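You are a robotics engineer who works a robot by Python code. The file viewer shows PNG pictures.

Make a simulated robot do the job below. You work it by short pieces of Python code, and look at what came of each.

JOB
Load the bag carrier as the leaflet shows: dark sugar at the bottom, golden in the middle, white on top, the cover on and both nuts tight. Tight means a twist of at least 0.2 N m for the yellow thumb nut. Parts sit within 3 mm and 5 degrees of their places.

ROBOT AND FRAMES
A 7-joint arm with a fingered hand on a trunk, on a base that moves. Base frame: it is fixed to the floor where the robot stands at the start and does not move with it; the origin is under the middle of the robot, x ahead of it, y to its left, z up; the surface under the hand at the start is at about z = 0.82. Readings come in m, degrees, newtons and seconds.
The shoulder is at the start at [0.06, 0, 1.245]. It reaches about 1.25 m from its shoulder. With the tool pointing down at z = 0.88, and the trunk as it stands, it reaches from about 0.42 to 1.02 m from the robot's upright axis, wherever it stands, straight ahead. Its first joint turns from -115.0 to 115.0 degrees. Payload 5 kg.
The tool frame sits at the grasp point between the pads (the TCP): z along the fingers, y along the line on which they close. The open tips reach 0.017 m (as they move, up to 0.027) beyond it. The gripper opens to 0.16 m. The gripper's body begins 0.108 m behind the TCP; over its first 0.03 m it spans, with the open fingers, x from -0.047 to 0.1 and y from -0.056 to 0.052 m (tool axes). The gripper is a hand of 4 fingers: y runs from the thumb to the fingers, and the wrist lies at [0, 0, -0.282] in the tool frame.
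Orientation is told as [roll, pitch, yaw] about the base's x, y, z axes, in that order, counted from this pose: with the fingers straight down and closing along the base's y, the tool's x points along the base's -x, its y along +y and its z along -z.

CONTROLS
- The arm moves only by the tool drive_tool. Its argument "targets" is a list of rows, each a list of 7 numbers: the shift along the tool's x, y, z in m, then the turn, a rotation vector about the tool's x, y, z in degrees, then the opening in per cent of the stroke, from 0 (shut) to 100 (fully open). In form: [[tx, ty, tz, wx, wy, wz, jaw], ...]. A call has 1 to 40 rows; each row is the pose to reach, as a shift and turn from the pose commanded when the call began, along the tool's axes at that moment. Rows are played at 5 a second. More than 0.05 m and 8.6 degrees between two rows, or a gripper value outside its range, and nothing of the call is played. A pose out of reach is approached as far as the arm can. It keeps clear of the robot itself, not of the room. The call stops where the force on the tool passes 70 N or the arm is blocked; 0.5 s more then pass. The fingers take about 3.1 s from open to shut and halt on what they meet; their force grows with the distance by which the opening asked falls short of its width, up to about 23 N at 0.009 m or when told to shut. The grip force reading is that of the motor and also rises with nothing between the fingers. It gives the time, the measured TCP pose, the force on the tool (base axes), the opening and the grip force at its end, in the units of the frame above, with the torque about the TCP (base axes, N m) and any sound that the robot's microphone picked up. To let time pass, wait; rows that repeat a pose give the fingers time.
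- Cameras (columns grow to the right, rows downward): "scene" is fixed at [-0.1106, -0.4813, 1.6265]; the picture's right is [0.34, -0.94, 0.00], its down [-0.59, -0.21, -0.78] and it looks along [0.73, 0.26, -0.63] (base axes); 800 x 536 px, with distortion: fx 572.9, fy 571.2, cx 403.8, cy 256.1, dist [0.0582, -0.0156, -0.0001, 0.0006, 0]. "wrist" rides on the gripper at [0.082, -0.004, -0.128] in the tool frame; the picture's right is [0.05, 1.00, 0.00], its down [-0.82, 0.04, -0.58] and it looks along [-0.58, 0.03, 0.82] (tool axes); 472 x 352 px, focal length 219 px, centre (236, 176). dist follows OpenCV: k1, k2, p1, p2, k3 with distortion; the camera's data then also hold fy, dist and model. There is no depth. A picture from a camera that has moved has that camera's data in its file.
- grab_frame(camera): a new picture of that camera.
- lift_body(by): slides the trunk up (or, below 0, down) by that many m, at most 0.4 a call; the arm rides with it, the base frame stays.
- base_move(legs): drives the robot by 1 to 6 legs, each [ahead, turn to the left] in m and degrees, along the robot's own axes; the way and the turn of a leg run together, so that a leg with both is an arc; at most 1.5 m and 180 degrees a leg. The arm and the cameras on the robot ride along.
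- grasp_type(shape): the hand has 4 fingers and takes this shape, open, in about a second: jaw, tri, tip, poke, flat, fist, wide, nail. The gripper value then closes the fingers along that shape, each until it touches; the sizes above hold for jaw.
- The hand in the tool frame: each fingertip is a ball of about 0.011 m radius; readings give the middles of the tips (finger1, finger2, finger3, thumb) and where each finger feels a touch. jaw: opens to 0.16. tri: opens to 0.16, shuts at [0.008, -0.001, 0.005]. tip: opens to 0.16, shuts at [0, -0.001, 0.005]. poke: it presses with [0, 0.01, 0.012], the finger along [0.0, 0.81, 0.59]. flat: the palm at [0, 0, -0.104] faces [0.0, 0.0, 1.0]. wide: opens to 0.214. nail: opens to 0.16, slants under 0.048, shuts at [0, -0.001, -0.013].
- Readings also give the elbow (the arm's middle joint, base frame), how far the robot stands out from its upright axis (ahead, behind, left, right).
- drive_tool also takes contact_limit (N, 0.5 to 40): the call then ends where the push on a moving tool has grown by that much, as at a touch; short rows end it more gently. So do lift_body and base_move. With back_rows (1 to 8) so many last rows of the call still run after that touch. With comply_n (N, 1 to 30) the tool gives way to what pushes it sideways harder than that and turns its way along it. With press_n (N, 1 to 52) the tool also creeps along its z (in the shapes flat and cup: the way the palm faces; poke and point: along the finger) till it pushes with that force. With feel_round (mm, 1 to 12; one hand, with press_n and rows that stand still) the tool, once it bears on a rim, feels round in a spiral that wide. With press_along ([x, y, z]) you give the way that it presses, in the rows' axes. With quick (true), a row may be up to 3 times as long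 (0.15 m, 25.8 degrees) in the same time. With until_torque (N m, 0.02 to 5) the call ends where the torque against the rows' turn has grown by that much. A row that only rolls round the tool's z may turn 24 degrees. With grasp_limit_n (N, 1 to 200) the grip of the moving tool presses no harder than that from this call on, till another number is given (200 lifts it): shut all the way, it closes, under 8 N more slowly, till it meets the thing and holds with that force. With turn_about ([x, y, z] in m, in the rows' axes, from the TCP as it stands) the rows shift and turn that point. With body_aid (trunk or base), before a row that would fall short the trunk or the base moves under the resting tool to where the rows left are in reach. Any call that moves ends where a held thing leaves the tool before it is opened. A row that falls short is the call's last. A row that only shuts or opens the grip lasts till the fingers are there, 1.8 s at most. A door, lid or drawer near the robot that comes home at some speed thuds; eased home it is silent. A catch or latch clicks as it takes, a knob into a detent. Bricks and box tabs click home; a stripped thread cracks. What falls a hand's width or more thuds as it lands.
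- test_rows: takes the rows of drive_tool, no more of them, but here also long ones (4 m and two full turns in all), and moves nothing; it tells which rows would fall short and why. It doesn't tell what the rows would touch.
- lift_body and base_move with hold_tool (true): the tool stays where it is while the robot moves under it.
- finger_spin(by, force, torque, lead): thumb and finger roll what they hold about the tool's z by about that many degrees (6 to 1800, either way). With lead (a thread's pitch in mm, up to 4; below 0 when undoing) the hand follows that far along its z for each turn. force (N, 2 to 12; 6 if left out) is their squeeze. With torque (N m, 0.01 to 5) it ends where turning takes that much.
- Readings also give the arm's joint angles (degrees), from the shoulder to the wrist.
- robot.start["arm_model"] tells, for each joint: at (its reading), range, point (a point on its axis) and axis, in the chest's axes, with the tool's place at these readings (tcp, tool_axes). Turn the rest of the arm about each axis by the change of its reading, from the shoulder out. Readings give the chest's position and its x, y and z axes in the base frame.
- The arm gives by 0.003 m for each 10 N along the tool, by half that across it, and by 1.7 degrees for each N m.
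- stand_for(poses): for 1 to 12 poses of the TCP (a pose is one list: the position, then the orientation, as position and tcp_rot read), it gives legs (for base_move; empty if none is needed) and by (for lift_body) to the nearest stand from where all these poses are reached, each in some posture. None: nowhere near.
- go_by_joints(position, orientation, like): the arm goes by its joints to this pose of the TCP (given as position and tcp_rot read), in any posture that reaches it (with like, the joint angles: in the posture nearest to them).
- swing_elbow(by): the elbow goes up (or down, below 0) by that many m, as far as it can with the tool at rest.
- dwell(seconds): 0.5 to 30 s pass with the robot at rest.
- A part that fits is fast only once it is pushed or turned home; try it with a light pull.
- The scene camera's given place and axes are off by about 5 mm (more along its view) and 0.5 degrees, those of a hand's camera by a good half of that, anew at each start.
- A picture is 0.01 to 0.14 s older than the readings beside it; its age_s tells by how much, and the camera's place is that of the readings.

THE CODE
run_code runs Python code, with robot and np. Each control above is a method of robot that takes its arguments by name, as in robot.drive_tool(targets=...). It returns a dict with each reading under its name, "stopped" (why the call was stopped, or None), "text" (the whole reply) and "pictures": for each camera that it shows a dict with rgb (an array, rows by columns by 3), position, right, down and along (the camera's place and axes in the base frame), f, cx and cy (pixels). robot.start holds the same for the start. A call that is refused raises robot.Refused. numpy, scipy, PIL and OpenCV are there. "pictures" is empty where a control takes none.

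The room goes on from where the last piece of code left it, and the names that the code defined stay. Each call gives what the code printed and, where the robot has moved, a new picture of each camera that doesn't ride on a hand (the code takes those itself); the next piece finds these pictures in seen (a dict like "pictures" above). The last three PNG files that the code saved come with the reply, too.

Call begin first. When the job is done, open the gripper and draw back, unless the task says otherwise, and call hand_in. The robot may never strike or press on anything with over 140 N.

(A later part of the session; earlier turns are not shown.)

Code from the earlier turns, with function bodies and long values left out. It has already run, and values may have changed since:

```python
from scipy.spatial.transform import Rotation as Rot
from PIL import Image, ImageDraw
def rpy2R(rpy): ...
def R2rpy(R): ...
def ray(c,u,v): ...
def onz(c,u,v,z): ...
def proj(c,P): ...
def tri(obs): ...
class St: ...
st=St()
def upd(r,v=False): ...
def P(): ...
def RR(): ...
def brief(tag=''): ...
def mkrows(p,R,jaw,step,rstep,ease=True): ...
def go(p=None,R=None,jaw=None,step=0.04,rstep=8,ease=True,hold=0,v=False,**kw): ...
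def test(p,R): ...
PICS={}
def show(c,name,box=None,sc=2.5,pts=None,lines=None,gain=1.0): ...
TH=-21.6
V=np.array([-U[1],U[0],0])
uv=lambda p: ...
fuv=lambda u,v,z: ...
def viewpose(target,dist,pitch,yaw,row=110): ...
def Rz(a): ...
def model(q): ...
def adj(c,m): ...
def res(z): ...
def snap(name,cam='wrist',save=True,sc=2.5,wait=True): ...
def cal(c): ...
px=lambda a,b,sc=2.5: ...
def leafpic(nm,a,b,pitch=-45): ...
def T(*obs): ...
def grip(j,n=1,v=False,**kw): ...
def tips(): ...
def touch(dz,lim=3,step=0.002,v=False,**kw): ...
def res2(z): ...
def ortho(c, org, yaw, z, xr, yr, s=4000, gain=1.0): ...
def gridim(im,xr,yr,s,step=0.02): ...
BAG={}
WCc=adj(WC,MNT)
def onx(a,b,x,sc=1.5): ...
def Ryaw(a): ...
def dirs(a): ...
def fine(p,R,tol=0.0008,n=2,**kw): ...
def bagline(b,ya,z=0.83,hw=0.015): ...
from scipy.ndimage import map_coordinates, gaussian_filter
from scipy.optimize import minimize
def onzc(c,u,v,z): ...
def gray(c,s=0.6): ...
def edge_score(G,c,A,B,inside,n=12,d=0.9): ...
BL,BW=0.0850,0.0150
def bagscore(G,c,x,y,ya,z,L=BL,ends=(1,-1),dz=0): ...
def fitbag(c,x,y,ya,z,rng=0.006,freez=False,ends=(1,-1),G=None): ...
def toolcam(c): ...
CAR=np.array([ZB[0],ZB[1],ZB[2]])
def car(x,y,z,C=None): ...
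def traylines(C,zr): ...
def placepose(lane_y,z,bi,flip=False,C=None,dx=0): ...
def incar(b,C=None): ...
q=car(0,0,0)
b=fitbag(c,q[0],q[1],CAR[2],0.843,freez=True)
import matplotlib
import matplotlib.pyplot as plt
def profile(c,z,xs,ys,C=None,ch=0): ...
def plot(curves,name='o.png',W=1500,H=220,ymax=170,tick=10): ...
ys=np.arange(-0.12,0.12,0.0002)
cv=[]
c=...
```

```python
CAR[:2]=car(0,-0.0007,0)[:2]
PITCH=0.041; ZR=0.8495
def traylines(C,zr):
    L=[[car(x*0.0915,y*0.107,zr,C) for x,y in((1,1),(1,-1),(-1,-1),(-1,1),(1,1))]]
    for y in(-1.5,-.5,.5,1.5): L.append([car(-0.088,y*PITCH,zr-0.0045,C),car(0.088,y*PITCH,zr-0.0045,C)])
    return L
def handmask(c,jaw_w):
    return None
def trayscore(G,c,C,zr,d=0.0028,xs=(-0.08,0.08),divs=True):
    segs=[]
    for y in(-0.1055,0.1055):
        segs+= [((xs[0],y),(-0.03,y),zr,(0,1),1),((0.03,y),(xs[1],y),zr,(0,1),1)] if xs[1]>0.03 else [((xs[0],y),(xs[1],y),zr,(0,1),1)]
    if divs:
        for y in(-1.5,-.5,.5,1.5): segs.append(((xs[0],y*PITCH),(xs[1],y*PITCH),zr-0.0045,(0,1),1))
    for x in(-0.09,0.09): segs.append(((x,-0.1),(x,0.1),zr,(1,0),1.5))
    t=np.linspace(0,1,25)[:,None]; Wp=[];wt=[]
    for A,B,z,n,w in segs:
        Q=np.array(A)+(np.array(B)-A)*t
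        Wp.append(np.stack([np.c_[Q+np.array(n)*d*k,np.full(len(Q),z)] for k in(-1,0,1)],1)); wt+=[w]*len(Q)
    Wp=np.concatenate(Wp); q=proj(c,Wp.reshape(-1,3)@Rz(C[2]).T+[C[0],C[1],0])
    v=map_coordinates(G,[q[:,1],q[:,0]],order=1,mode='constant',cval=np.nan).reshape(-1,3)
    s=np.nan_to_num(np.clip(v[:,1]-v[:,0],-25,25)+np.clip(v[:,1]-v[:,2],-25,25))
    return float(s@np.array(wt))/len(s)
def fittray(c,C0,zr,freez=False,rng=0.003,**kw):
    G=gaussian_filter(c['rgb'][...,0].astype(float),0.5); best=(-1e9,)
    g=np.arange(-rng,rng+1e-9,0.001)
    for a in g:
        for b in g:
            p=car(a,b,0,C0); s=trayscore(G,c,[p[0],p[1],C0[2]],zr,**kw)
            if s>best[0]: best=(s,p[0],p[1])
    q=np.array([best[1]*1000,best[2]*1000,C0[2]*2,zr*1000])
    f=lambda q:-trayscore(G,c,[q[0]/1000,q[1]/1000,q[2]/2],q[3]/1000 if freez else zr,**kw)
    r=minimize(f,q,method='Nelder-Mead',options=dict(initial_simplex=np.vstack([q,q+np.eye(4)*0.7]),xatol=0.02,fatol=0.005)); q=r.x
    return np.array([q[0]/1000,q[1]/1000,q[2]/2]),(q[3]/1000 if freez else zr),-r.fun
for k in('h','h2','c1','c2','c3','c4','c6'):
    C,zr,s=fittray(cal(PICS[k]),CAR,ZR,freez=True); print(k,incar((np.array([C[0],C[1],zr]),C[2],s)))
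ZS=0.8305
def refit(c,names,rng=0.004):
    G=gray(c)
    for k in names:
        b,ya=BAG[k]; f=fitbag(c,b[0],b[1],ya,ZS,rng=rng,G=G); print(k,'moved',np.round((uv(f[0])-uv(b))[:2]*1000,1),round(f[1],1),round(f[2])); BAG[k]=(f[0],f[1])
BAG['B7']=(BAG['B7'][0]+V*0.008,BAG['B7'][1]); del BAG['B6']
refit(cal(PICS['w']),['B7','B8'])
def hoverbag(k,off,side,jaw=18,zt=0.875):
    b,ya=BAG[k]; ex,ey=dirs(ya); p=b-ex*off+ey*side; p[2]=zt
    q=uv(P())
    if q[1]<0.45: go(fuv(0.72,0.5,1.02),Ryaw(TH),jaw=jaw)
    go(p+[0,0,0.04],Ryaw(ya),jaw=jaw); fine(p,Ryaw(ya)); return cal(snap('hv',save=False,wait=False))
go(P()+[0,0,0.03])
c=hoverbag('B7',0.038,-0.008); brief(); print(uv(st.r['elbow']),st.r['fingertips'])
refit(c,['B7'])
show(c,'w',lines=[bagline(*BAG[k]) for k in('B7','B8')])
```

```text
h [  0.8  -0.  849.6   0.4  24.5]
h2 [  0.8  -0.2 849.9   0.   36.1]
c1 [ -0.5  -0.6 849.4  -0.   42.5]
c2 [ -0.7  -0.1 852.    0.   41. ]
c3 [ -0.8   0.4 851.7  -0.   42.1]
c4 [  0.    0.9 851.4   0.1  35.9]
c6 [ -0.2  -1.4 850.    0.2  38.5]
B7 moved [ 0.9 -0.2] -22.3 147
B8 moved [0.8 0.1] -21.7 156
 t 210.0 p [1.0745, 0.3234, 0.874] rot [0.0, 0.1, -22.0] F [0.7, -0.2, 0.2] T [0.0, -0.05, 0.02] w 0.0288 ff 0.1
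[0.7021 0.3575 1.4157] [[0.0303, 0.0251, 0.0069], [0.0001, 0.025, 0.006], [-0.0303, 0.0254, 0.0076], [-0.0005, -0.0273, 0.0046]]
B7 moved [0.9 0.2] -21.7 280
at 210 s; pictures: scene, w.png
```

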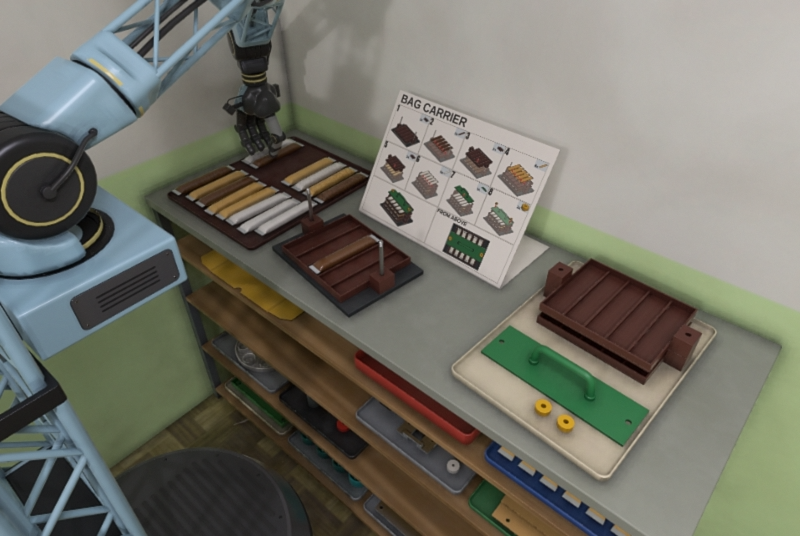

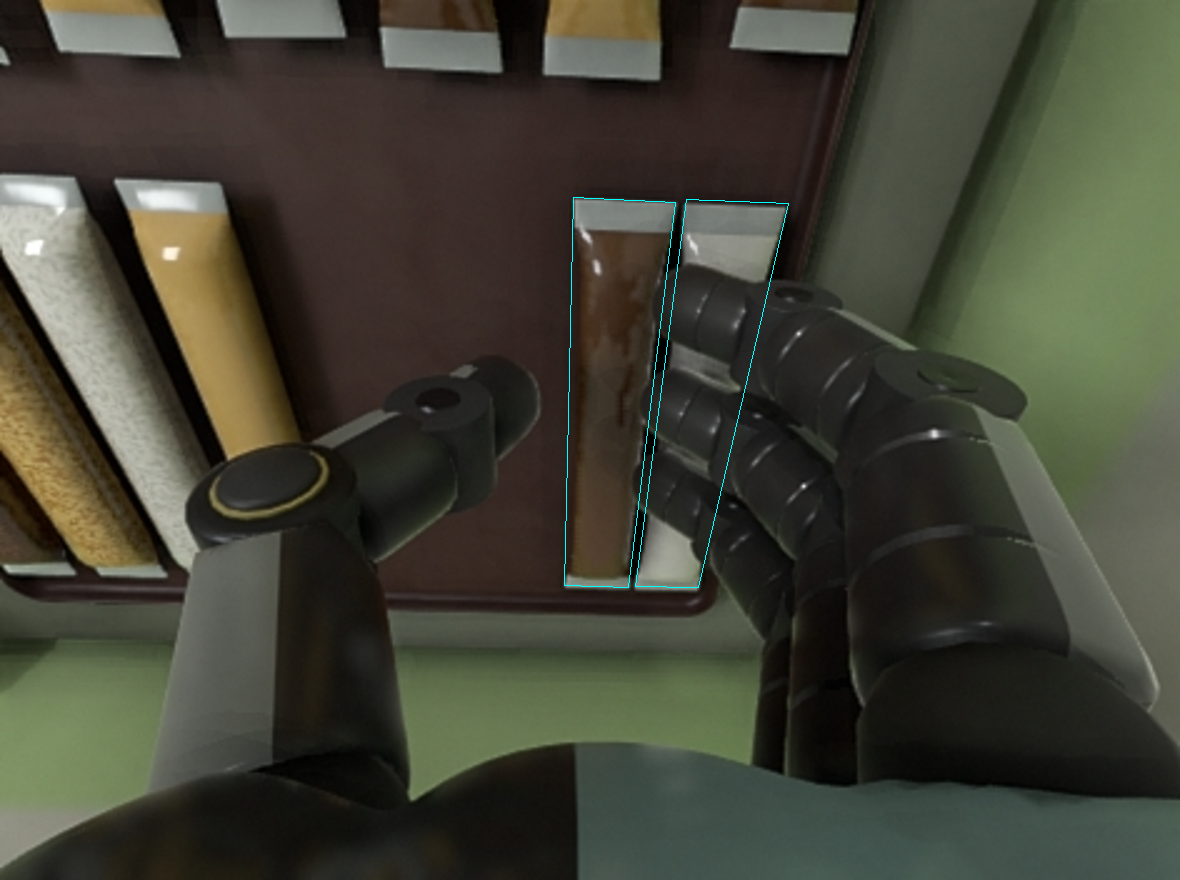

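```python
def path(pts,lim=4,step=0.0015,**kw):
    # world offsets from the present pose, contact limited
    Rc=RR(); rows=[]; last=np.zeros(3)
    for q in pts:
        q=np.array(q,float); n=int(np.ceil(np.linalg.norm(q-last)/step))
        for i in range(n): rows.append([*map(float,Rc.T@(last+(q-last)*(i+1)/n)),0,0,0,float(st.jaw)])
        last=q
    r=robot.drive_tool(targets=rows,contact_limit=lim,**kw); st.r=r; return r
ZG=0.8445
def descend(shift,lim=5):
    go([P()[0],P()[1],0.863]); z=P()[2]; ey=RR()[:,1]*[1,1,0]
    r=path([[0,0,0.857-z],ey*shift*0.8+[0,0,0.849-z],ey*shift+[0,0,ZG-z]],lim)
    print('desc',r['stopped'],P()[2],r['wrist_force'],r.get('touch'))
    return r
def closelift(off):
    grip(0,1,grasp_limit_n=7); r=grip(0,2); print('w',r['grip_width'],r['finger_force'],r.get('touch'))
    go(P()+[0,0,0.035],step=0.01)
    c=snap('ih',save=False); tc=toolcam(c); bi=fitbag(tc,-off,0,0,0.0138,freez=True); print('in hand',bi,st.r['grip_width'],st.r.get('touch'))
    return bi,c
descend(-0.012)
if P()[2]<0.847:
    bi,c=closelift(0.038); show(toolcam(c),'w',lines=[bagline(bi[0],bi[1],bi[0][2])])
else: snap('w')
```

```text
desc None 0.8444 [-0.8, 0.5, 0.9] None
w 0.0219 7.1 [[0.03, 0.0088, 0.0092], [-0.0006, 0.0115, 0.0093], [-0.0312, 0.0124, 0.0078], [0.0013, -0.0147, 0.005]]
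in hand (array([-0.0405,  0.0005,  0.0158]), np.float64(-4.26184109017016), np.float64(212.7351700140479)) 0.0215 [[0.0306, 0.0093, 0.0083], [-0.0014, 0.0105, 0.0094], [-0.031, 0.013, 0.0085], [0.0005, -0.015, 0.0072]]
at 218 s; pictures: scene, w.png
```

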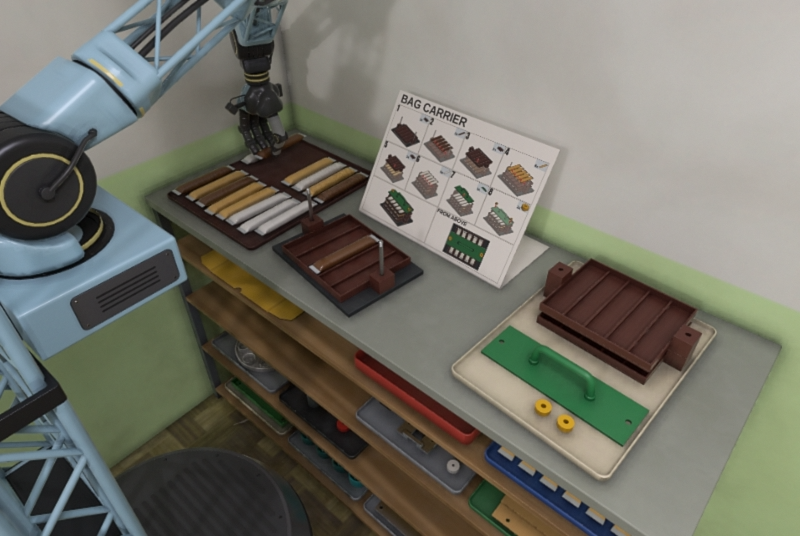

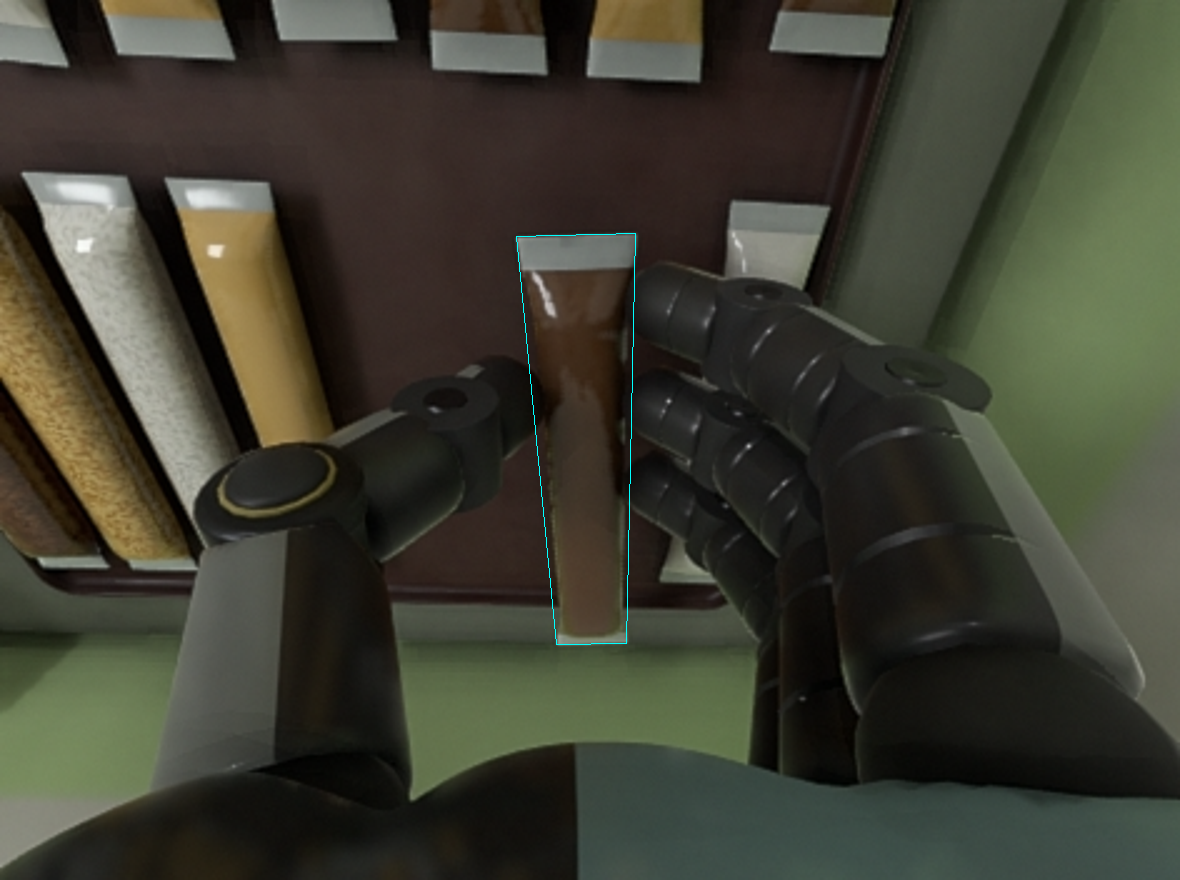

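```python
del BAG['B7']
def inhand(c,off,zg=0.0138):
    tc=toolcam(c); G=gray(tc); b=fitbag(tc,-off,0,0,zg,freez=abs(off)<0.015,G=G)
    if abs(off)<0.015: return b
    b=fitbag(tc,b[0][0],b[0][1],b[1],zg,freez=True,G=G,rng=0.002)
    def f(q):
        x=q[0]/1000; sl=q[3]/100   # z = zg + sl*x
        return -bagscore(G,tc,x,q[1]/1000,q[2],zg+sl*x,dz=sl*BL)
    best=None
    for s0 in(0,-2,-4):
        q=np.array([b[0][0]*1000,b[0][1]*1000,b[1],s0])
        r=minimize(f,q,method='Nelder-Mead',options=dict(initial_simplex=np.vstack([q,q+np.eye(4)*0.8]),xatol=0.03,fatol=0.01))
        if best is None or r.fun<best.fun: best=r
    q=best.x; print('slope %',round(q[3],1))
    return np.array([q[0]/1000,q[1]/1000,zg+q[3]/100*q[0]/1000]),q[2],-best.fun
bi=inhand(PICS['ih'],0.04); print(bi)
def carry(lane,bi,zr,flip=False,ztr=1.02):
    go([P()[0],P()[1],P()[2]+0.06]); go(fuv(0.72,0.50,ztr),Ryaw(-25))
    p,R=placepose(lane*PITCH,zr+0.04,bi,flip)
    if flip:
        q=car(0,0.03,ztr); go(q,Ryaw(-25+SPIN*90)); 
    go([p[0],p[1],ztr],R); go([p[0],p[1],zr+0.075],R,contact_limit=6) if False else None
    fine(p,R,step=0.025); return cal(snap('h',save=False,wait=False))
c=carry(-2,bi,ZR); brief(); print(st.r['joint angles'])
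bi=inhand(c,0.04); print(bi)
C,zr,s=fittray(c,CAR,ZR); print(incar((np.array([C[0],C[1],zr]),C[2],s)))
show(c,'w',lines=traylines(C,ZR),gain=1.3)
```

```text
slope % -1.3
(array([-0.0398,  0.0006,  0.0143]), np.float64(-4.241701440675403), np.float64(208.5507145923786))
 t 229.6 p [0.6838, -0.094, 0.8907] rot [-0.3, -0.1, -34.1] F [-0.7, -0.8, 0.5] T [0.02, 0.02, 0.0] w 0.0216 ff 6.9
[47.1, 43.6, 35.7, 133.9, -72.4, 25.3, -26.1]
slope % -2.5
(array([-0.0399,  0.0004,  0.0148]), np.float64(-4.150179597454179), np.float64(281.8472820948914))
[ -0.9  -1.2 849.5   0.1  18. ]
at 230 s; pictures: scene, w.png
```

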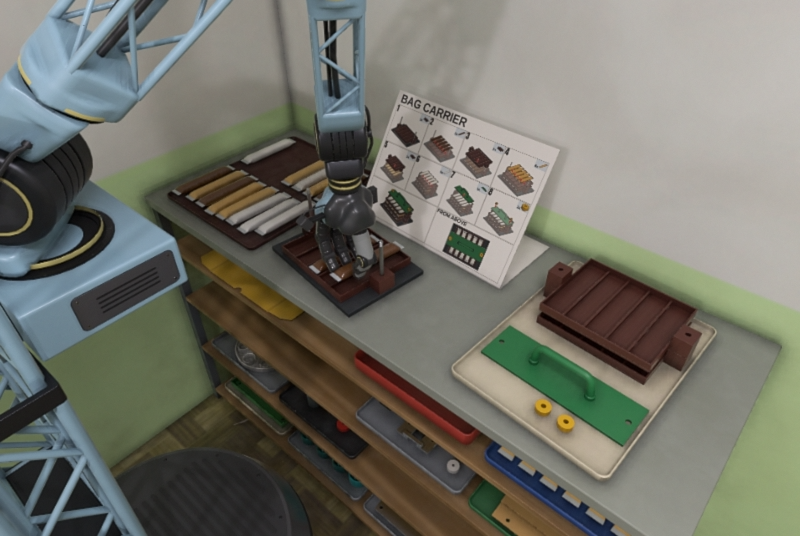

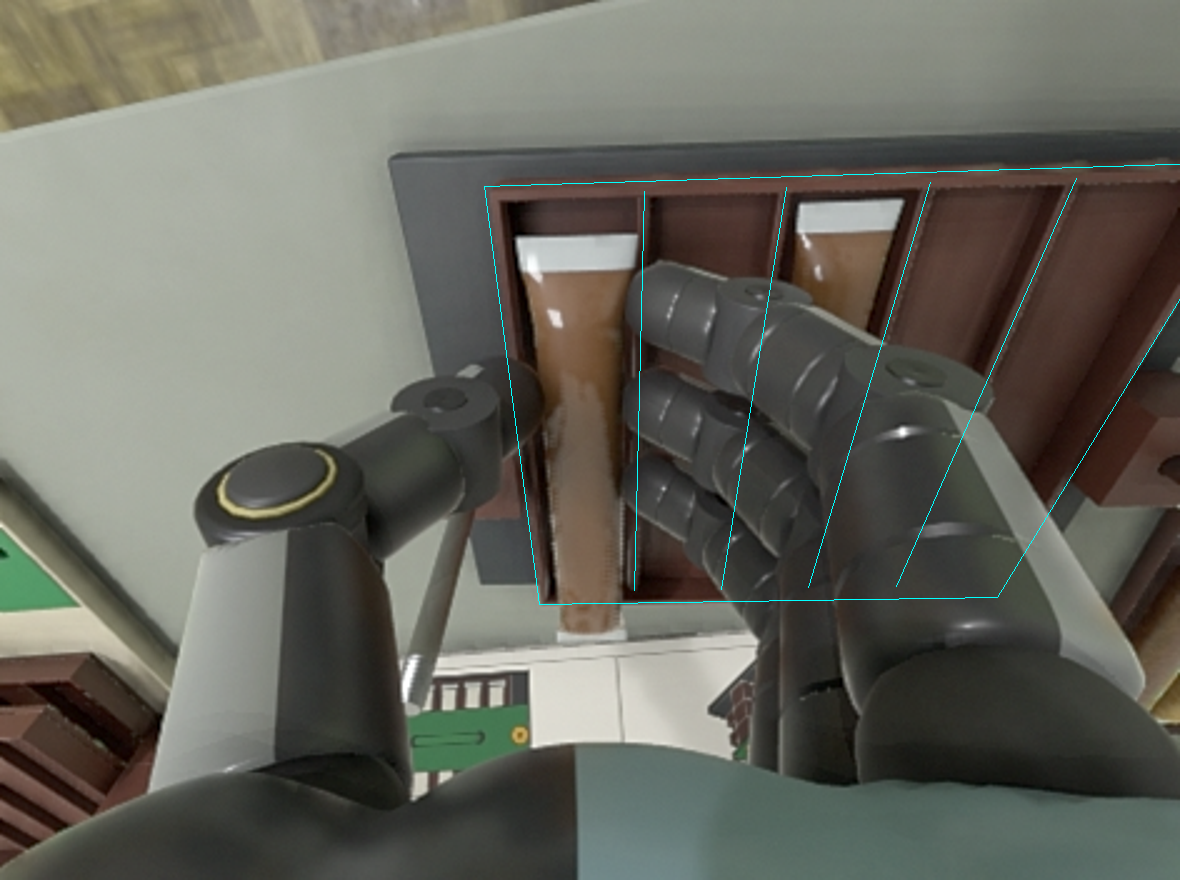

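```python
RM=np.stack([WCc['right'],WCc['down'],WCc['along']],1)
def toolpose(c):
    Rt=np.stack([c['right'],c['down'],c['along']],1)@RM.T
    return c['position']-Rt@WCc['position'],Rt
def rel(d,w=(0,0,0),n=None,step=0.01,hold=0,**kw):
    d=np.array(d,float);w=np.array(w,float)
    if n is None: n=int(max(1,np.ceil(np.linalg.norm(d)/step),np.ceil(np.linalg.norm(w)/3)))
    rows=[[*map(float,d*(i+1)/n),*map(float,w*(i+1)/n),float(st.jaw)] for i in range(n)]; rows+=[rows[-1]]*hold
    r=robot.drive_tool(targets=rows,**kw); st.r=r
    if r['stopped']: print('stop:',r['stopped'][:70])
    return r
LANE={-2:-0.0825,-1:-0.041,0:0,1:0.041,2:0.0825}
def bagerr(c,bi,C,lane):
    pt,Rt=toolpose(c); b=pt+Rt@bi[0]; d=Rt@Rz(bi[1])[:,0]
    e=incar((b,np.degrees(np.arctan2(d[1],d[0])),0),C); e[1]-=LANE[lane]*1000
    return e,pt,Rt,b
def correct(c,bi,C,lane,dz,bias=0.0007):
    e,pt,Rt,b=bagerr(c,bi,C,lane); print('err before',e[[0,1,3]],'tcp z',round(pt[2],4))
    tgt=car(0,LANE[lane],b[2]+dz,C)+Rt[:,1]*bias
    Rd=Rz(-e[3]); Rn=Rd@Rt; pn=tgt-Rn@bi[0]
    return rel(Rt.T@(pn-pt),Rot.from_matrix(Rt.T@Rn).as_rotvec(degrees=True),step=0.006)
correct(c,bi,C,-2,0.875-P()[2])
r=touch(0.012,3,0.001); print(r['stopped']); brief(); print(r.get('touch'))
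rel([0,0,-0.001])
c=cal(snap('h',save=False)); bi=inhand(c,0.04); C,zr,s=fittray(c,CAR,ZR); print(bagerr(c,bi,C,-2)[0],s)
show(c,'w',lines=traylines(C,ZR),gain=1.3)
```

```text
err before [ 0.2  1.1 -0.5] tcp z 0.8899
stopped in row 9: the force on the tool changed by as much as was asked; the commanded pose now lies on the row's line, as far along as the tool got
 t 232.9 p [0.6826, -0.0937, 0.8685] rot [-0.4, -0.2, -33.6] F [-0.8, -0.2, 1.4] T [-0.07, 0.06, 0.02] w 0.0218 ff 7.0
[[0.0298, 0.0087, 0.0085], [-0.0005, 0.0114, 0.008], [-0.0311, 0.0127, 0.0081], [0.0011, -0.0172, 0.0093]]
slope % -0.9
[ -7.9   3.4 855.8  -1.3   0. ] 13.185815257652724
at 234 s; pictures: scene, w.png
```

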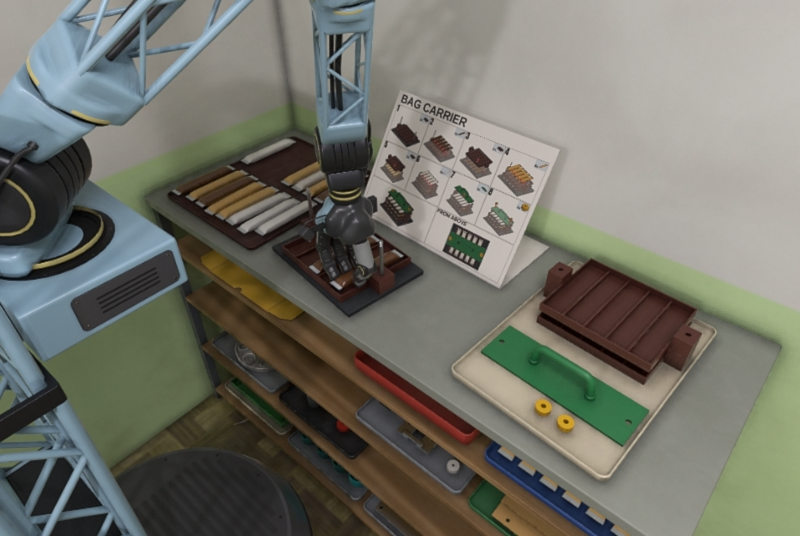

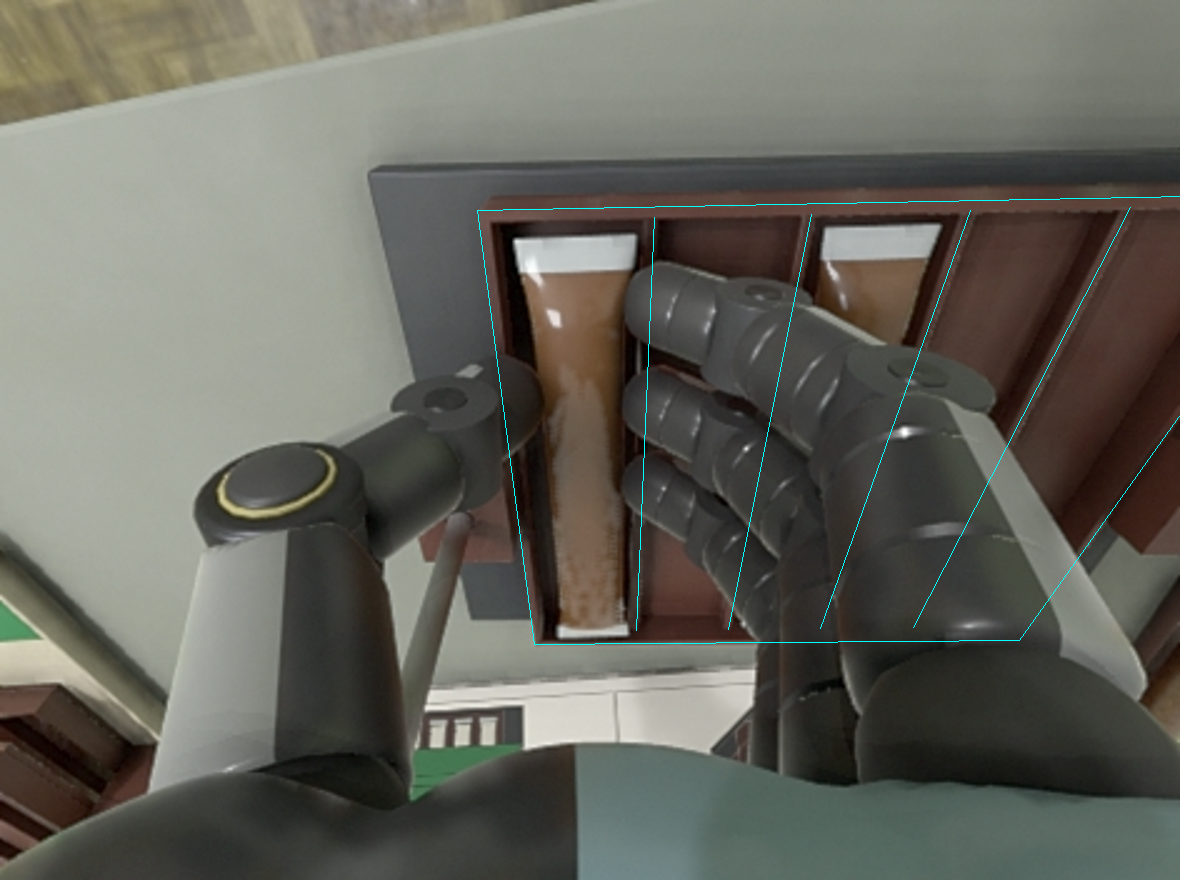

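```python
def inhand(c,x0,y0=0,a0=0,zg=0.0138,rng=0.004,v=True):
    tc=toolcam(c); G=gray(tc); Gs=gaussian_filter(G,1.0)
    def f(q,G):
        x=q[0]/1000; sl=q[3]/100; z0=q[4]/1000
        return -bagscore(G,tc,x,q[1]/1000,q[2],z0+sl*x,dz=sl*BL)+2.0*(q[4]-zg*1000)**2+0.05*q[3]**2
    cand=[np.array([x0*1000+a,y0*1000+b,a0+d,s,zg*1000]) for a in np.arange(-rng,rng+1e-9,0.002)*1000 for b in np.arange(-rng,rng+1e-9,0.002)*1000 for d in(-4,-2,0,2,4) for s in((0,-3) if abs(x0)>0.015 else (0,))]
    cand.sort(key=lambda q:f(q,Gs)); best=None
    for q in cand[:4]:
        for GG in(Gs,G):
            r=minimize(f,q,args=(GG,),method='Nelder-Mead',options=dict(initial_simplex=np.vstack([q,q+np.eye(5)*0.8]),xatol=0.03,fatol=0.02)); q=r.x
        if best is None or r.fun<best.fun: best=r
    q=best.x
    if v: print('inhand x,y,yaw,slope,zg',np.round(q,1),round(-best.fun))
    return np.array([q[0]/1000,q[1]/1000,(q[4]+q[3]/100*q[0])/1000]),q[2],-best.fun
import time; t0=time.time()
bi=inhand(c,-0.040,0.0004,-4.2,rng=0.002); print(time.time()-t0)
e=bagerr(c,bi,C,-2)[0]; print(e)
def measure(c,lanes,zr,C0=None):
    C,_,s=fittray(c,CAR if C0 is None else C0,zr); G=gray(c); L=traylines(C,zr); print('tray',incar((np.array([C[0],C[1],zr]),C[2],s)))
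    for l in lanes:
        q=car(0,LANE[l],0,C); b=fitbag(c,q[0],q[1],C[2],zr-0.005,rng=0.004,G=G); e=incar(b,C); e[1]-=LANE[l]*1000; print('lane',l,'dx,dy,yaw',e[[0,1,3]],'score',e[4]); L.append(bagline(b[0],b[1],b[0][2]))
    return L
def release(lanes,zr,j=16.5,flip=False):
    grip(j,3); print('open',st.r['grip_width'],st.r.get('touch'))
    go(P()+[0,0,0.03],step=0.015)
    go([P()[0],P()[1],max(zr+0.125,0.985)],step=0.03)
    if flip: go(car(0,0,max(zr+0.125,1.0)),Ryaw(-25+SPIN*90))
    go(car(0.01,0,max(zr+0.125,0.985)),Ryaw(CAR[2]),jaw=85); grip(85,1)
    c=cal(snap('m',save=False)); L=measure(c,lanes,zr); show(c,'w',box=(100,0,380,200),sc=4,lines=L,gain=1.2)
if abs(e[0])<1.5 and abs(e[1])<2: release([-2,0],ZR)
```

```text
inhand x,y,yaw,slope,zg [-40.    0.7  -4.6  -4.1  14.2] 421
1.6282548904418945
[ -1.8   1.  854.2   0.6   0. ]
at 234 s; pictures: none, as the robot has not moved
```

```python
correct(c,bi,C,-2,0.0005)
release([-2,0],ZR)
```

```text
err before [-1.8  1.   0.6] tcp z 0.8698
open 0.0258 None
tray [  2.9   0.5 849.5   0.3  38.9]
lane -2 dx,dy,yaw [-1.1  0.4 -0.4] score 353.0
lane 0 dx,dy,yaw [-1.4 -1.1 -0. ] score 429.9
at 241 s; pictures: scene, w.png
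```

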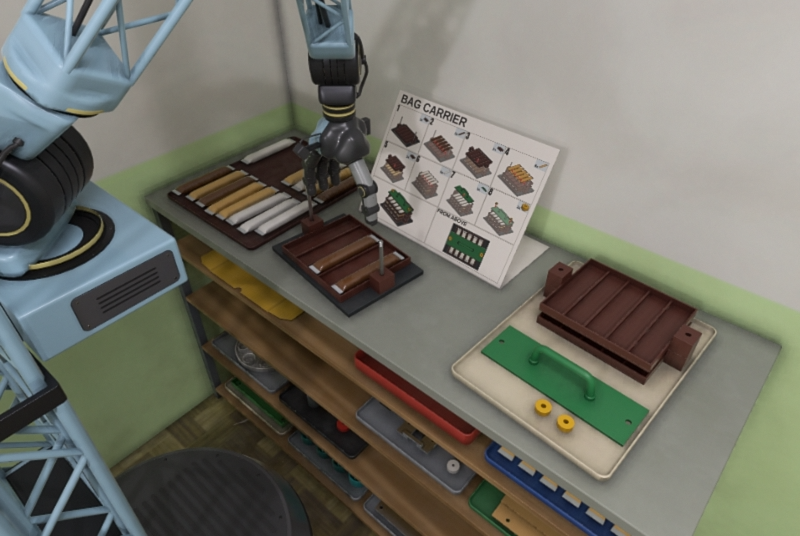

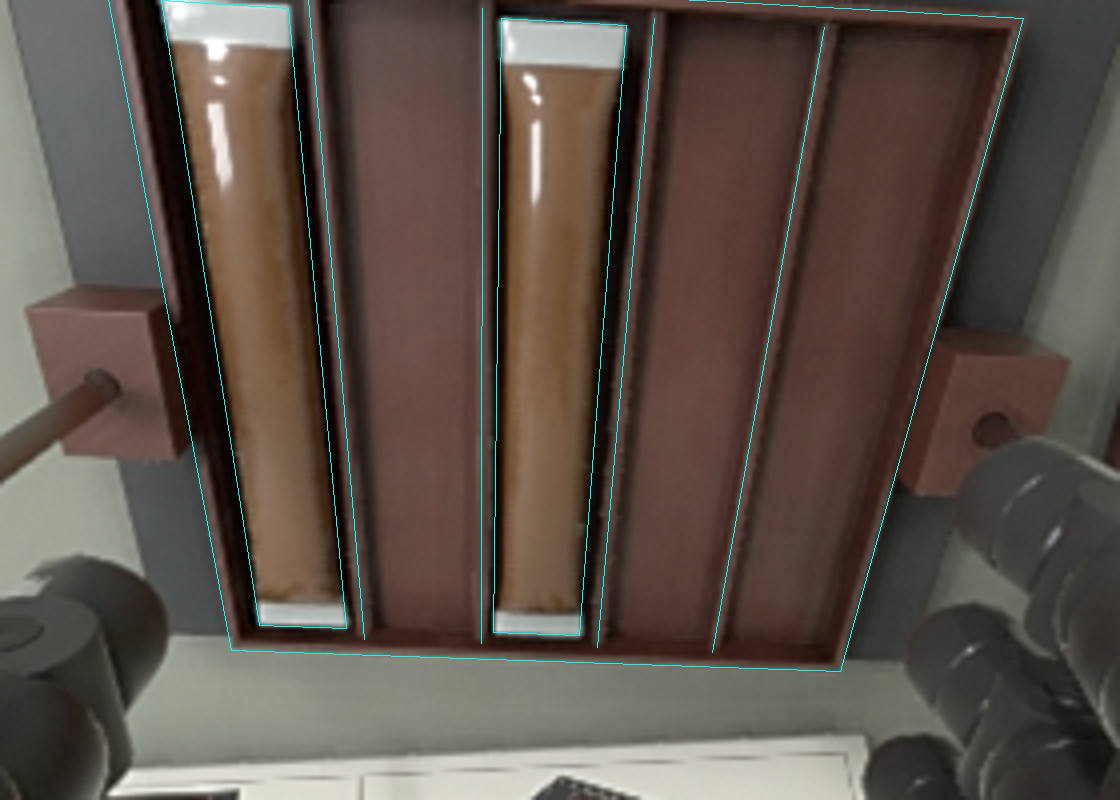

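```python
SPIN=-1
refit(cal(PICS['ih']),['B8'])
c=hoverbag('F6',0.038,-0.003); refit(c,['F6']); print(uv(st.r['elbow']))
descend(-0.002)
def closelift(off):
    grip(0,1,grasp_limit_n=7); r=grip(0,2); print('w',r['grip_width'],r['finger_force'],r.get('touch'))
    go(P()+[0,0,0.035],step=0.01)
    c=snap('ih',save=False); bi=inhand(c,-off); print(st.r['grip_width'])
    show(toolcam(c),'w0',lines=[bagline(bi[0],bi[1],bi[0][2])],sc=2)
    return bi,cal(c)
if P()[2]<0.847: bi,c=closelift(0.038)
else: snap('w')
```

```text
B8 moved [-0.2  1.9] -22.6 212
F6 moved [1.2 0.1] -21.7 309
[0.6523 0.3591 1.5117]
desc None 0.8434 [0.6, 0.4, 2.2] [None, None, [-0.0303, 0.0239, 0.019], [-0.0009, -0.0415, 0.0035]]
w 0.0233 7.0 [[0.0299, 0.0119, 0.009], [-0.0007, 0.0119, 0.0077], [-0.0307, 0.0144, 0.0124], [-0.0003, -0.0161, 0.0078]]
inhand x,y,yaw,slope,zg [-40.6  -1.6   0.2   0.1  13.7] 302
0.023
at 257 s; pictures: scene, w0.png
```

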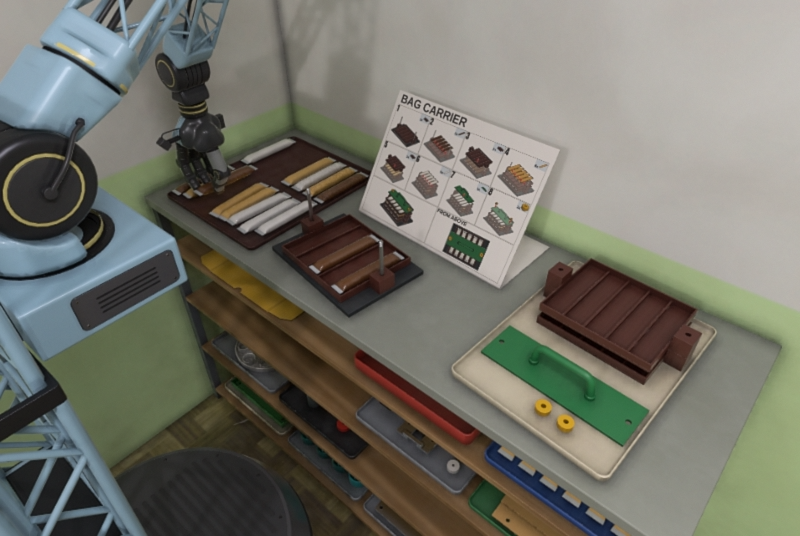

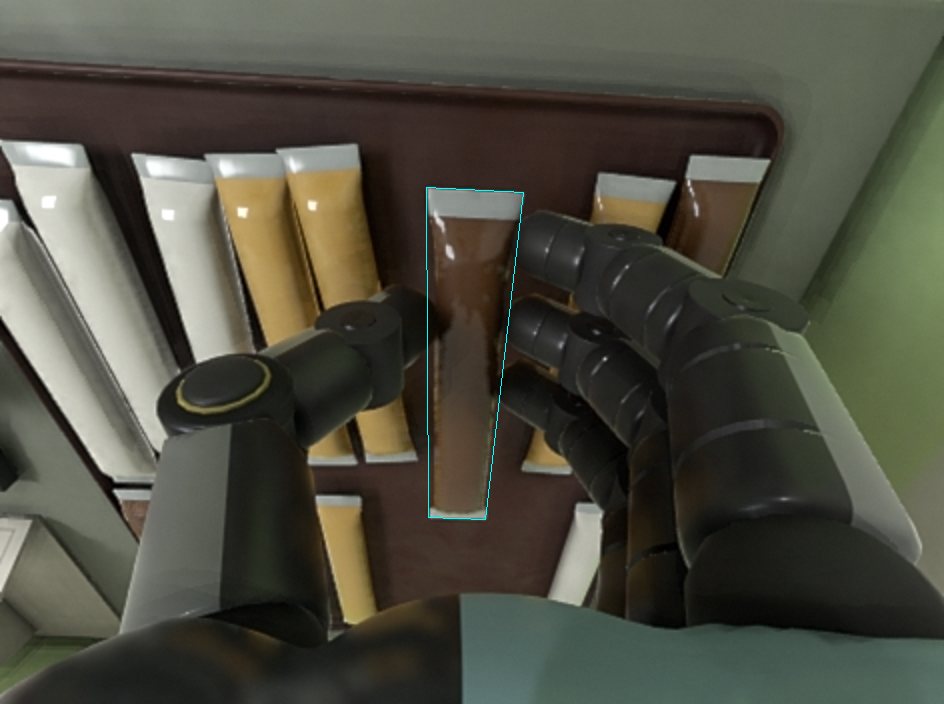

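```python
del BAG['F6']
go([P()[0],P()[1],P()[2]+0.06]); go(fuv(0.72,0.50,1.02),Ryaw(-25)); go(car(0,0.03,1.02),Ryaw(-25))
print(st.r['text'])
go(car(0,0.03,1.02),Ryaw(-115)); print(st.r['joint angles'])
p,R=placepose(LANE[2],ZR+0.04,bi,True)
print(test([p[0],p[1],1.02],R))
```

```text
time_s: 262.3
position: [0.7705, -0.0198, 1.0193]
tcp_rot: [-0.4, 0.1, -25.2]
wrist_force: [-0.5, -0.1, -0.7]
wrist_torque: [-0.02, 0.04, -0.01]
grip_width: 0.023
finger_force: 7.3
shape: jaw
fingertips: [[0.0303, 0.0214, 0.0061], [0.0005, 0.0214, 0.0059], [-0.03, 0.0212, 0.0072], [0.0005, -0.0243, 0.0042]]
touch: [[0.0302, 0.0124, 0.0074], [0.0003, 0.0121, 0.0086], [-0.0299, 0.0117, 0.0076], [-0.0001, -0.0138, 0.0067]]
joint angles: [49.4, 36.6, 56.9, 128.8, -50.2, 41.1, -42.2]
elbow: [0.4589, -0.1085, 1.6303]
joints allow a turn about the tool's z of: [320.0, -150.0]
trunk travel left (down, up): [-0.601, 0.389]
robot x, y, heading: [0.2656, 0.198, -21.3]
stands out: [0.62, 0.31, 0.35, 0.35]
chest position: [0.266, 0.199, 1.2455]
chest axes: [[0.9329, -0.3602, -0.0001], [0.3602, 0.9329, -0.0001], [0.0002, 0.0, 1.0]]
[33.1, 27.6, 35.8, 128.5, -30.2, 32.0, 29.5]
every row is in reach
fingertips at the last pose, as now bent (base frame): [[0.849, -0.028, 1.014], [0.823, -0.014, 1.013], [0.797, 0.001, 1.012], [0.846, 0.026, 1.015]]
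at 266 s; pictures: scene
```

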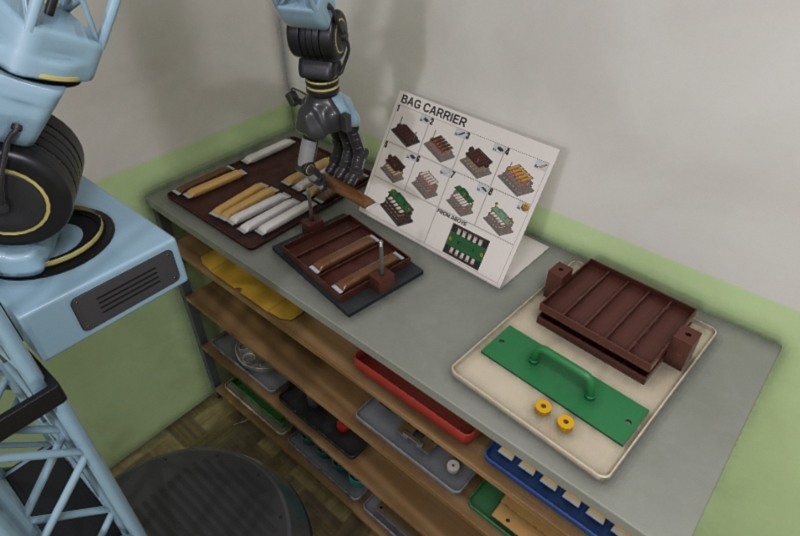

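```python
go([p[0],p[1],1.02],R); fine(p,R,step=0.025); c=cal(snap('h',save=False,wait=False)); brief(); print(st.r['joint angles'],uv(st.r['elbow']))
bi=inhand(c,bi[0][0],bi[0][1],bi[1],rng=0.002)
C,zr,s=fittray(c,CAR,ZR); print(incar((np.array([C[0],C[1],zr]),C[2],s)), bagerr(c,bi,C,2)[0])
show(c,'w',lines=traylines(C,ZR),gain=1.3,sc=2)
```

```text
t 274.6 p [0.8331, 0.0063, 0.8887] rot [-0.3, 0.3, 150.6] F [-0.6, 0.5, -0.9] T [0.0, -0.03, -0.01] w 0.0229 ff 7.3
[3.3, 40.9, 6.9, 121.8, -14.3, 17.7, 113.7] [0.5915 0.2703 1.5955]
inhand x,y,yaw,slope,zg [-40.7  -1.5   0.3  -0.5  14.1] 212
[  1.1   0.1 849.5  -0.   15.3] [ -1.1  -1.5 874.7  -0.1   0. ]
at 275 s; pictures: scene, w.png
```

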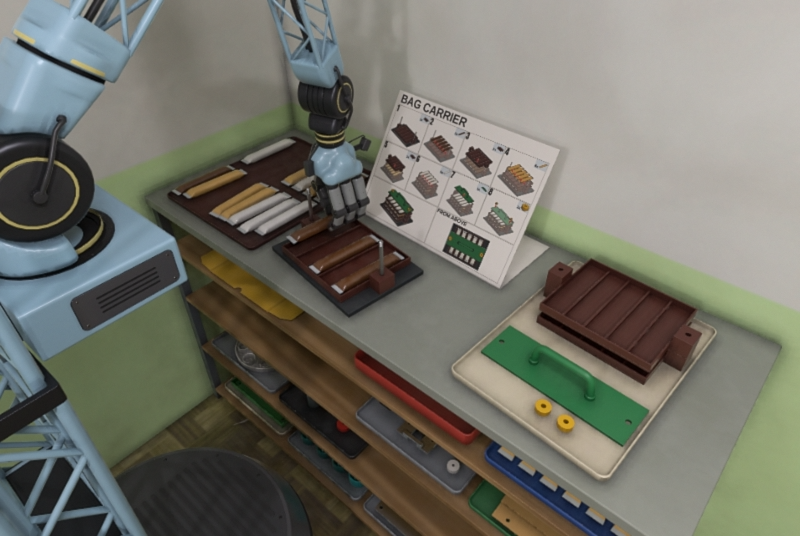

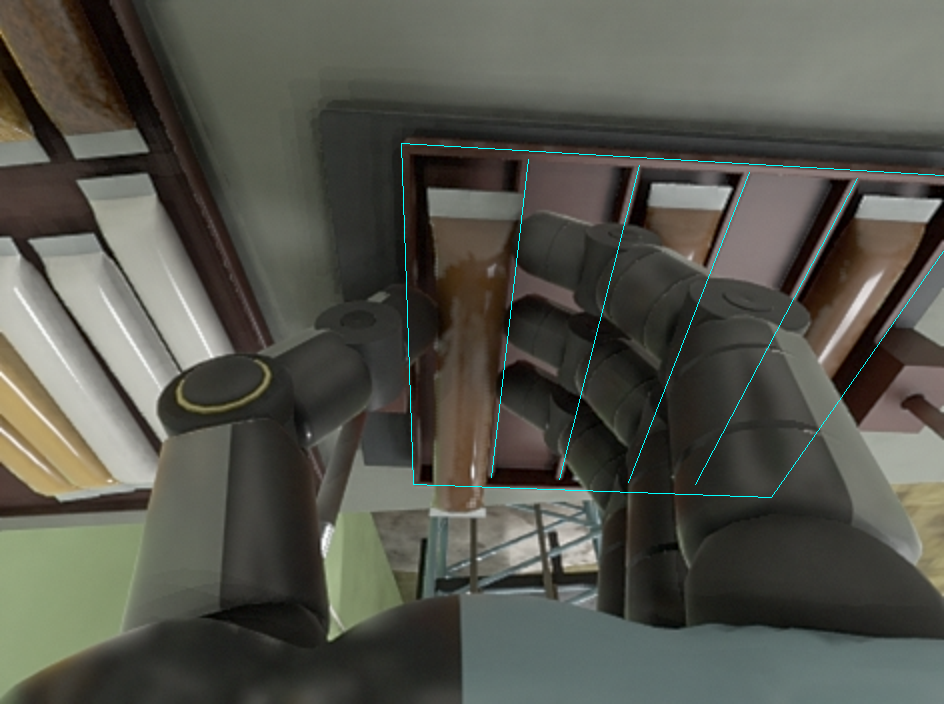

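```python
def look(lane,zr):
    global bi
    c=cal(snap('h',save=False)); bi=inhand(c,bi[0][0],bi[0][1],bi[1],rng=0.002)
    C,_,s=fittray(c,CAR,zr); e=bagerr(c,bi,C,lane)[0]; print('tray',incar((np.array([C[0],C[1],zr]),C[2],s))[[0,1,3,4]],'bag err',e[[0,1,3]],'F',st.r['mean force'])
    return c,C,e
def setdown(lane,zr,zrel,bias=0.0005):
    c,C,e=look(lane,zr)
    if abs(e[0])>5 or abs(e[1])>5: print('too far off'); show(c,'w',lines=traylines(C,zr),sc=2); return False
    correct(c,bi,C,lane,zr+zrel+0.004-toolpose(c)[0][2],bias)
    r=rel([0,0,0.004],step=0.001,contact_limit=3)
    if r['stopped']: rel([0,0,-0.001])
    for i in range(3):
        c,C,e=look(lane,zr); by=bias*1000*np.sign(toolpose(c)[1][:,1]@dirs(C[2])[1])
        if abs(e[0])<0.9 and abs(e[1]-by)<0.7 and abs(e[3])<0.8: break
        if abs(e[0])>4 or abs(e[1])>4: print('too far off'); show(c,'w',lines=traylines(C,zr),sc=2); return False
        if i<2: correct(c,bi,C,lane,0,bias)
    return True
def release(lanes,zr,j=16.5,flip=False):
    j=(st.r['grip_width']+0.0045)/0.16*100
    grip(j,3); print('open',st.r['grip_width'],st.r.get('touch'))
    go(P()+[0,0,0.03],step=0.015)
    zt=max(zr+0.135,0.995)
    go([P()[0],P()[1],zt],step=0.03)
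    if flip: go(car(0,0.02,zt),Ryaw(-25+SPIN*90))
    go(car(0.02,0,zt),Rz(CAR[2])@rpy2R([0,15,0]),jaw=90); grip(90,1)
    c=cal(snap('m',save=False)); L=measure(c,lanes,zr); show(c,'w',box=(90,0,390,220),sc=3.2,lines=L,gain=1.2)
if setdown(2,ZR,0.0205): release([-2,0,2],ZR,flip=True)
```

```text
inhand x,y,yaw,slope,zg [-40.7  -1.5   0.3  -0.7  13.9] 209
tray [ 1.1  0.1 -0.1 15.7] bag err [-1.1 -1.5 -0. ] F [0.22, -0.07, -0.43]
err before [-1.1 -1.5 -0. ] tcp z 0.8893
inhand x,y,yaw,slope,zg [-40.5  -1.5   0.3  -1.   13.5] 238
tray [ 0.7  2.3  0.2 14.2] bag err [ 0.3 -1.6 -0.4] F [-0.3, 0.03, -0.13]
err before [ 0.3 -1.6 -0.4] tcp z 0.8695
inhand x,y,yaw,slope,zg [-40.5  -1.5   0.3  -1.   13.6] 251
tray [ 0.1  1.4 -0.2 15.7] bag err [0.7 0.8 0. ] F [0.26, 0.39, -0.25]
err before [0.7 0.8 0. ] tcp z 0.8707
inhand x,y,yaw,slope,zg [-40.6  -1.5   0.3  -1.   13.7] 243
tray [ 0.3  2.1  0.1 15.4] bag err [-0.3 -0.9 -0.2] F [-0.14, -0.11, -0.6]
open 0.0264 None
tray [  0.5   1.  849.5  -0.1  43.9]
lane -2 dx,dy,yaw [-1.   0.4 -0. ] score 448.6
lane 0 dx,dy,yaw [-0.8 -1.1  0.5] score 423.1
lane 2 dx,dy,yaw [ 2.  -0.9  0.1] score 366.2
at 292 s; pictures: scene, w.png
```

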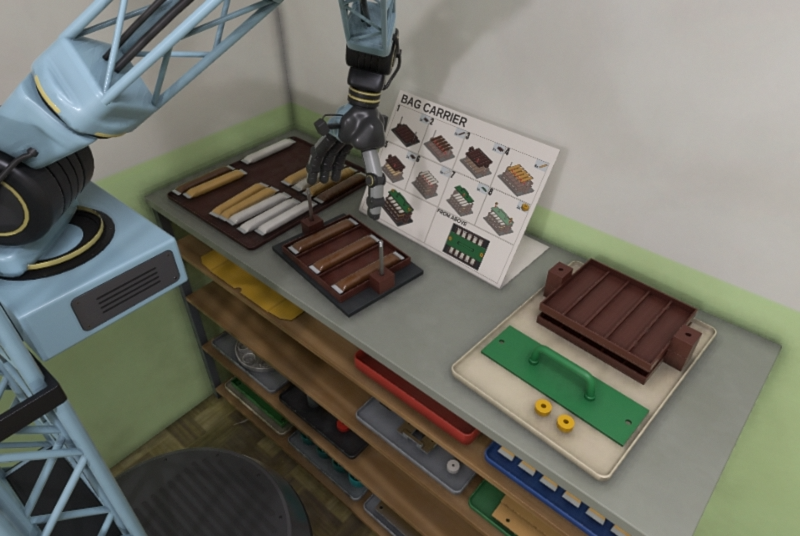

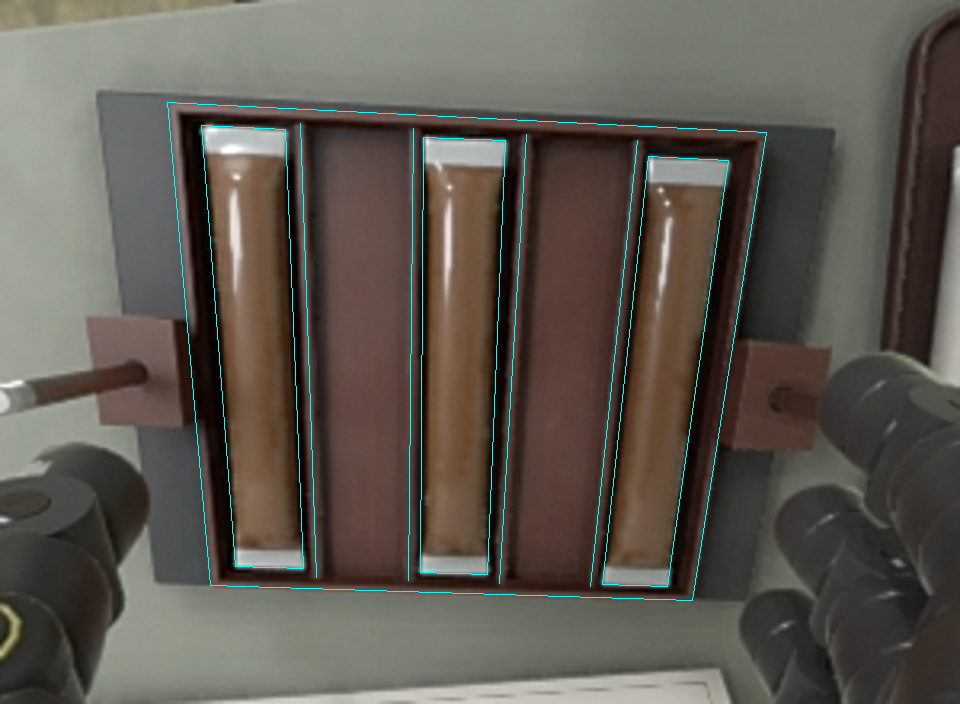

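```python
c=cal(PICS['ih']); print('wall',uv(onz(c,*px(805,290,2),0.821)),uv(onz(c,*px(940,35,2),0.821)))
go(fuv(0.72,0.5,1.02),Ryaw(TH),jaw=90)
def survey(u_=0.72,v_=0.62,name='sv'):
    p,R=viewpose(fuv(u_,v_,0.83),0.28,20,TH,110); go(p,R,jaw=100); grip(100,1); return cal(snap(name,save=False))
c=survey()
refit(c,['F1','F2','F3','F8'],rng=0.004)
for k,d in(('F4',-0.005),('F5',-0.012),('F7',0.008)): BAG[k]=(BAG[k][0]+V*d,BAG[k][1])
refit(c,['F4','F5','F7'],rng=0.006)
show(c,'w',lines=[bagline(*BAG[k]) for k in BAG if k[0]=='F'],sc=2.2)
for k in BAG: print(k,uv(BAG[k][0]),round(BAG[k][1],1))
```

```text
wall [0.6814 0.8062 0.821 ] [0.5849 0.8055 0.821 ]
F1 moved [-0.1  0.5] -21.7 169
F2 moved [0.4 1.5] -21.1 301
F3 moved [0.7 0.3] -24.7 283
F8 moved [0.3 0. ] -21.7 300
F4 moved [0.5 1.6] -18.2 246
F5 moved [1.7 0.3] -15.4 292
F7 moved [1.4 2.3] -24.9 304
F1 [0.738  0.454  0.8305] -21.7
F2 [0.7165 0.4915 0.8305] -21.1
F3 [0.719  0.5328 0.8305] -24.7
F4 [0.716  0.5688 0.8305] -18.2
F5 [0.7121 0.6001 0.8305] -15.4
F7 [0.7169 0.7058 0.8305] -24.9
F8 [0.7084 0.7432 0.8305] -21.7
B1 [0.9165 0.4492 0.8285] -21.6
B2 [0.9169 0.4906 0.8285] -21.5
B3 [0.9168 0.5316 0.8285] -21.5
B4 [0.9166 0.5729 0.8285] -21.5
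B8 [0.9171 0.7389 0.8305] -22.6
at 297 s; pictures: scene, w.png
```

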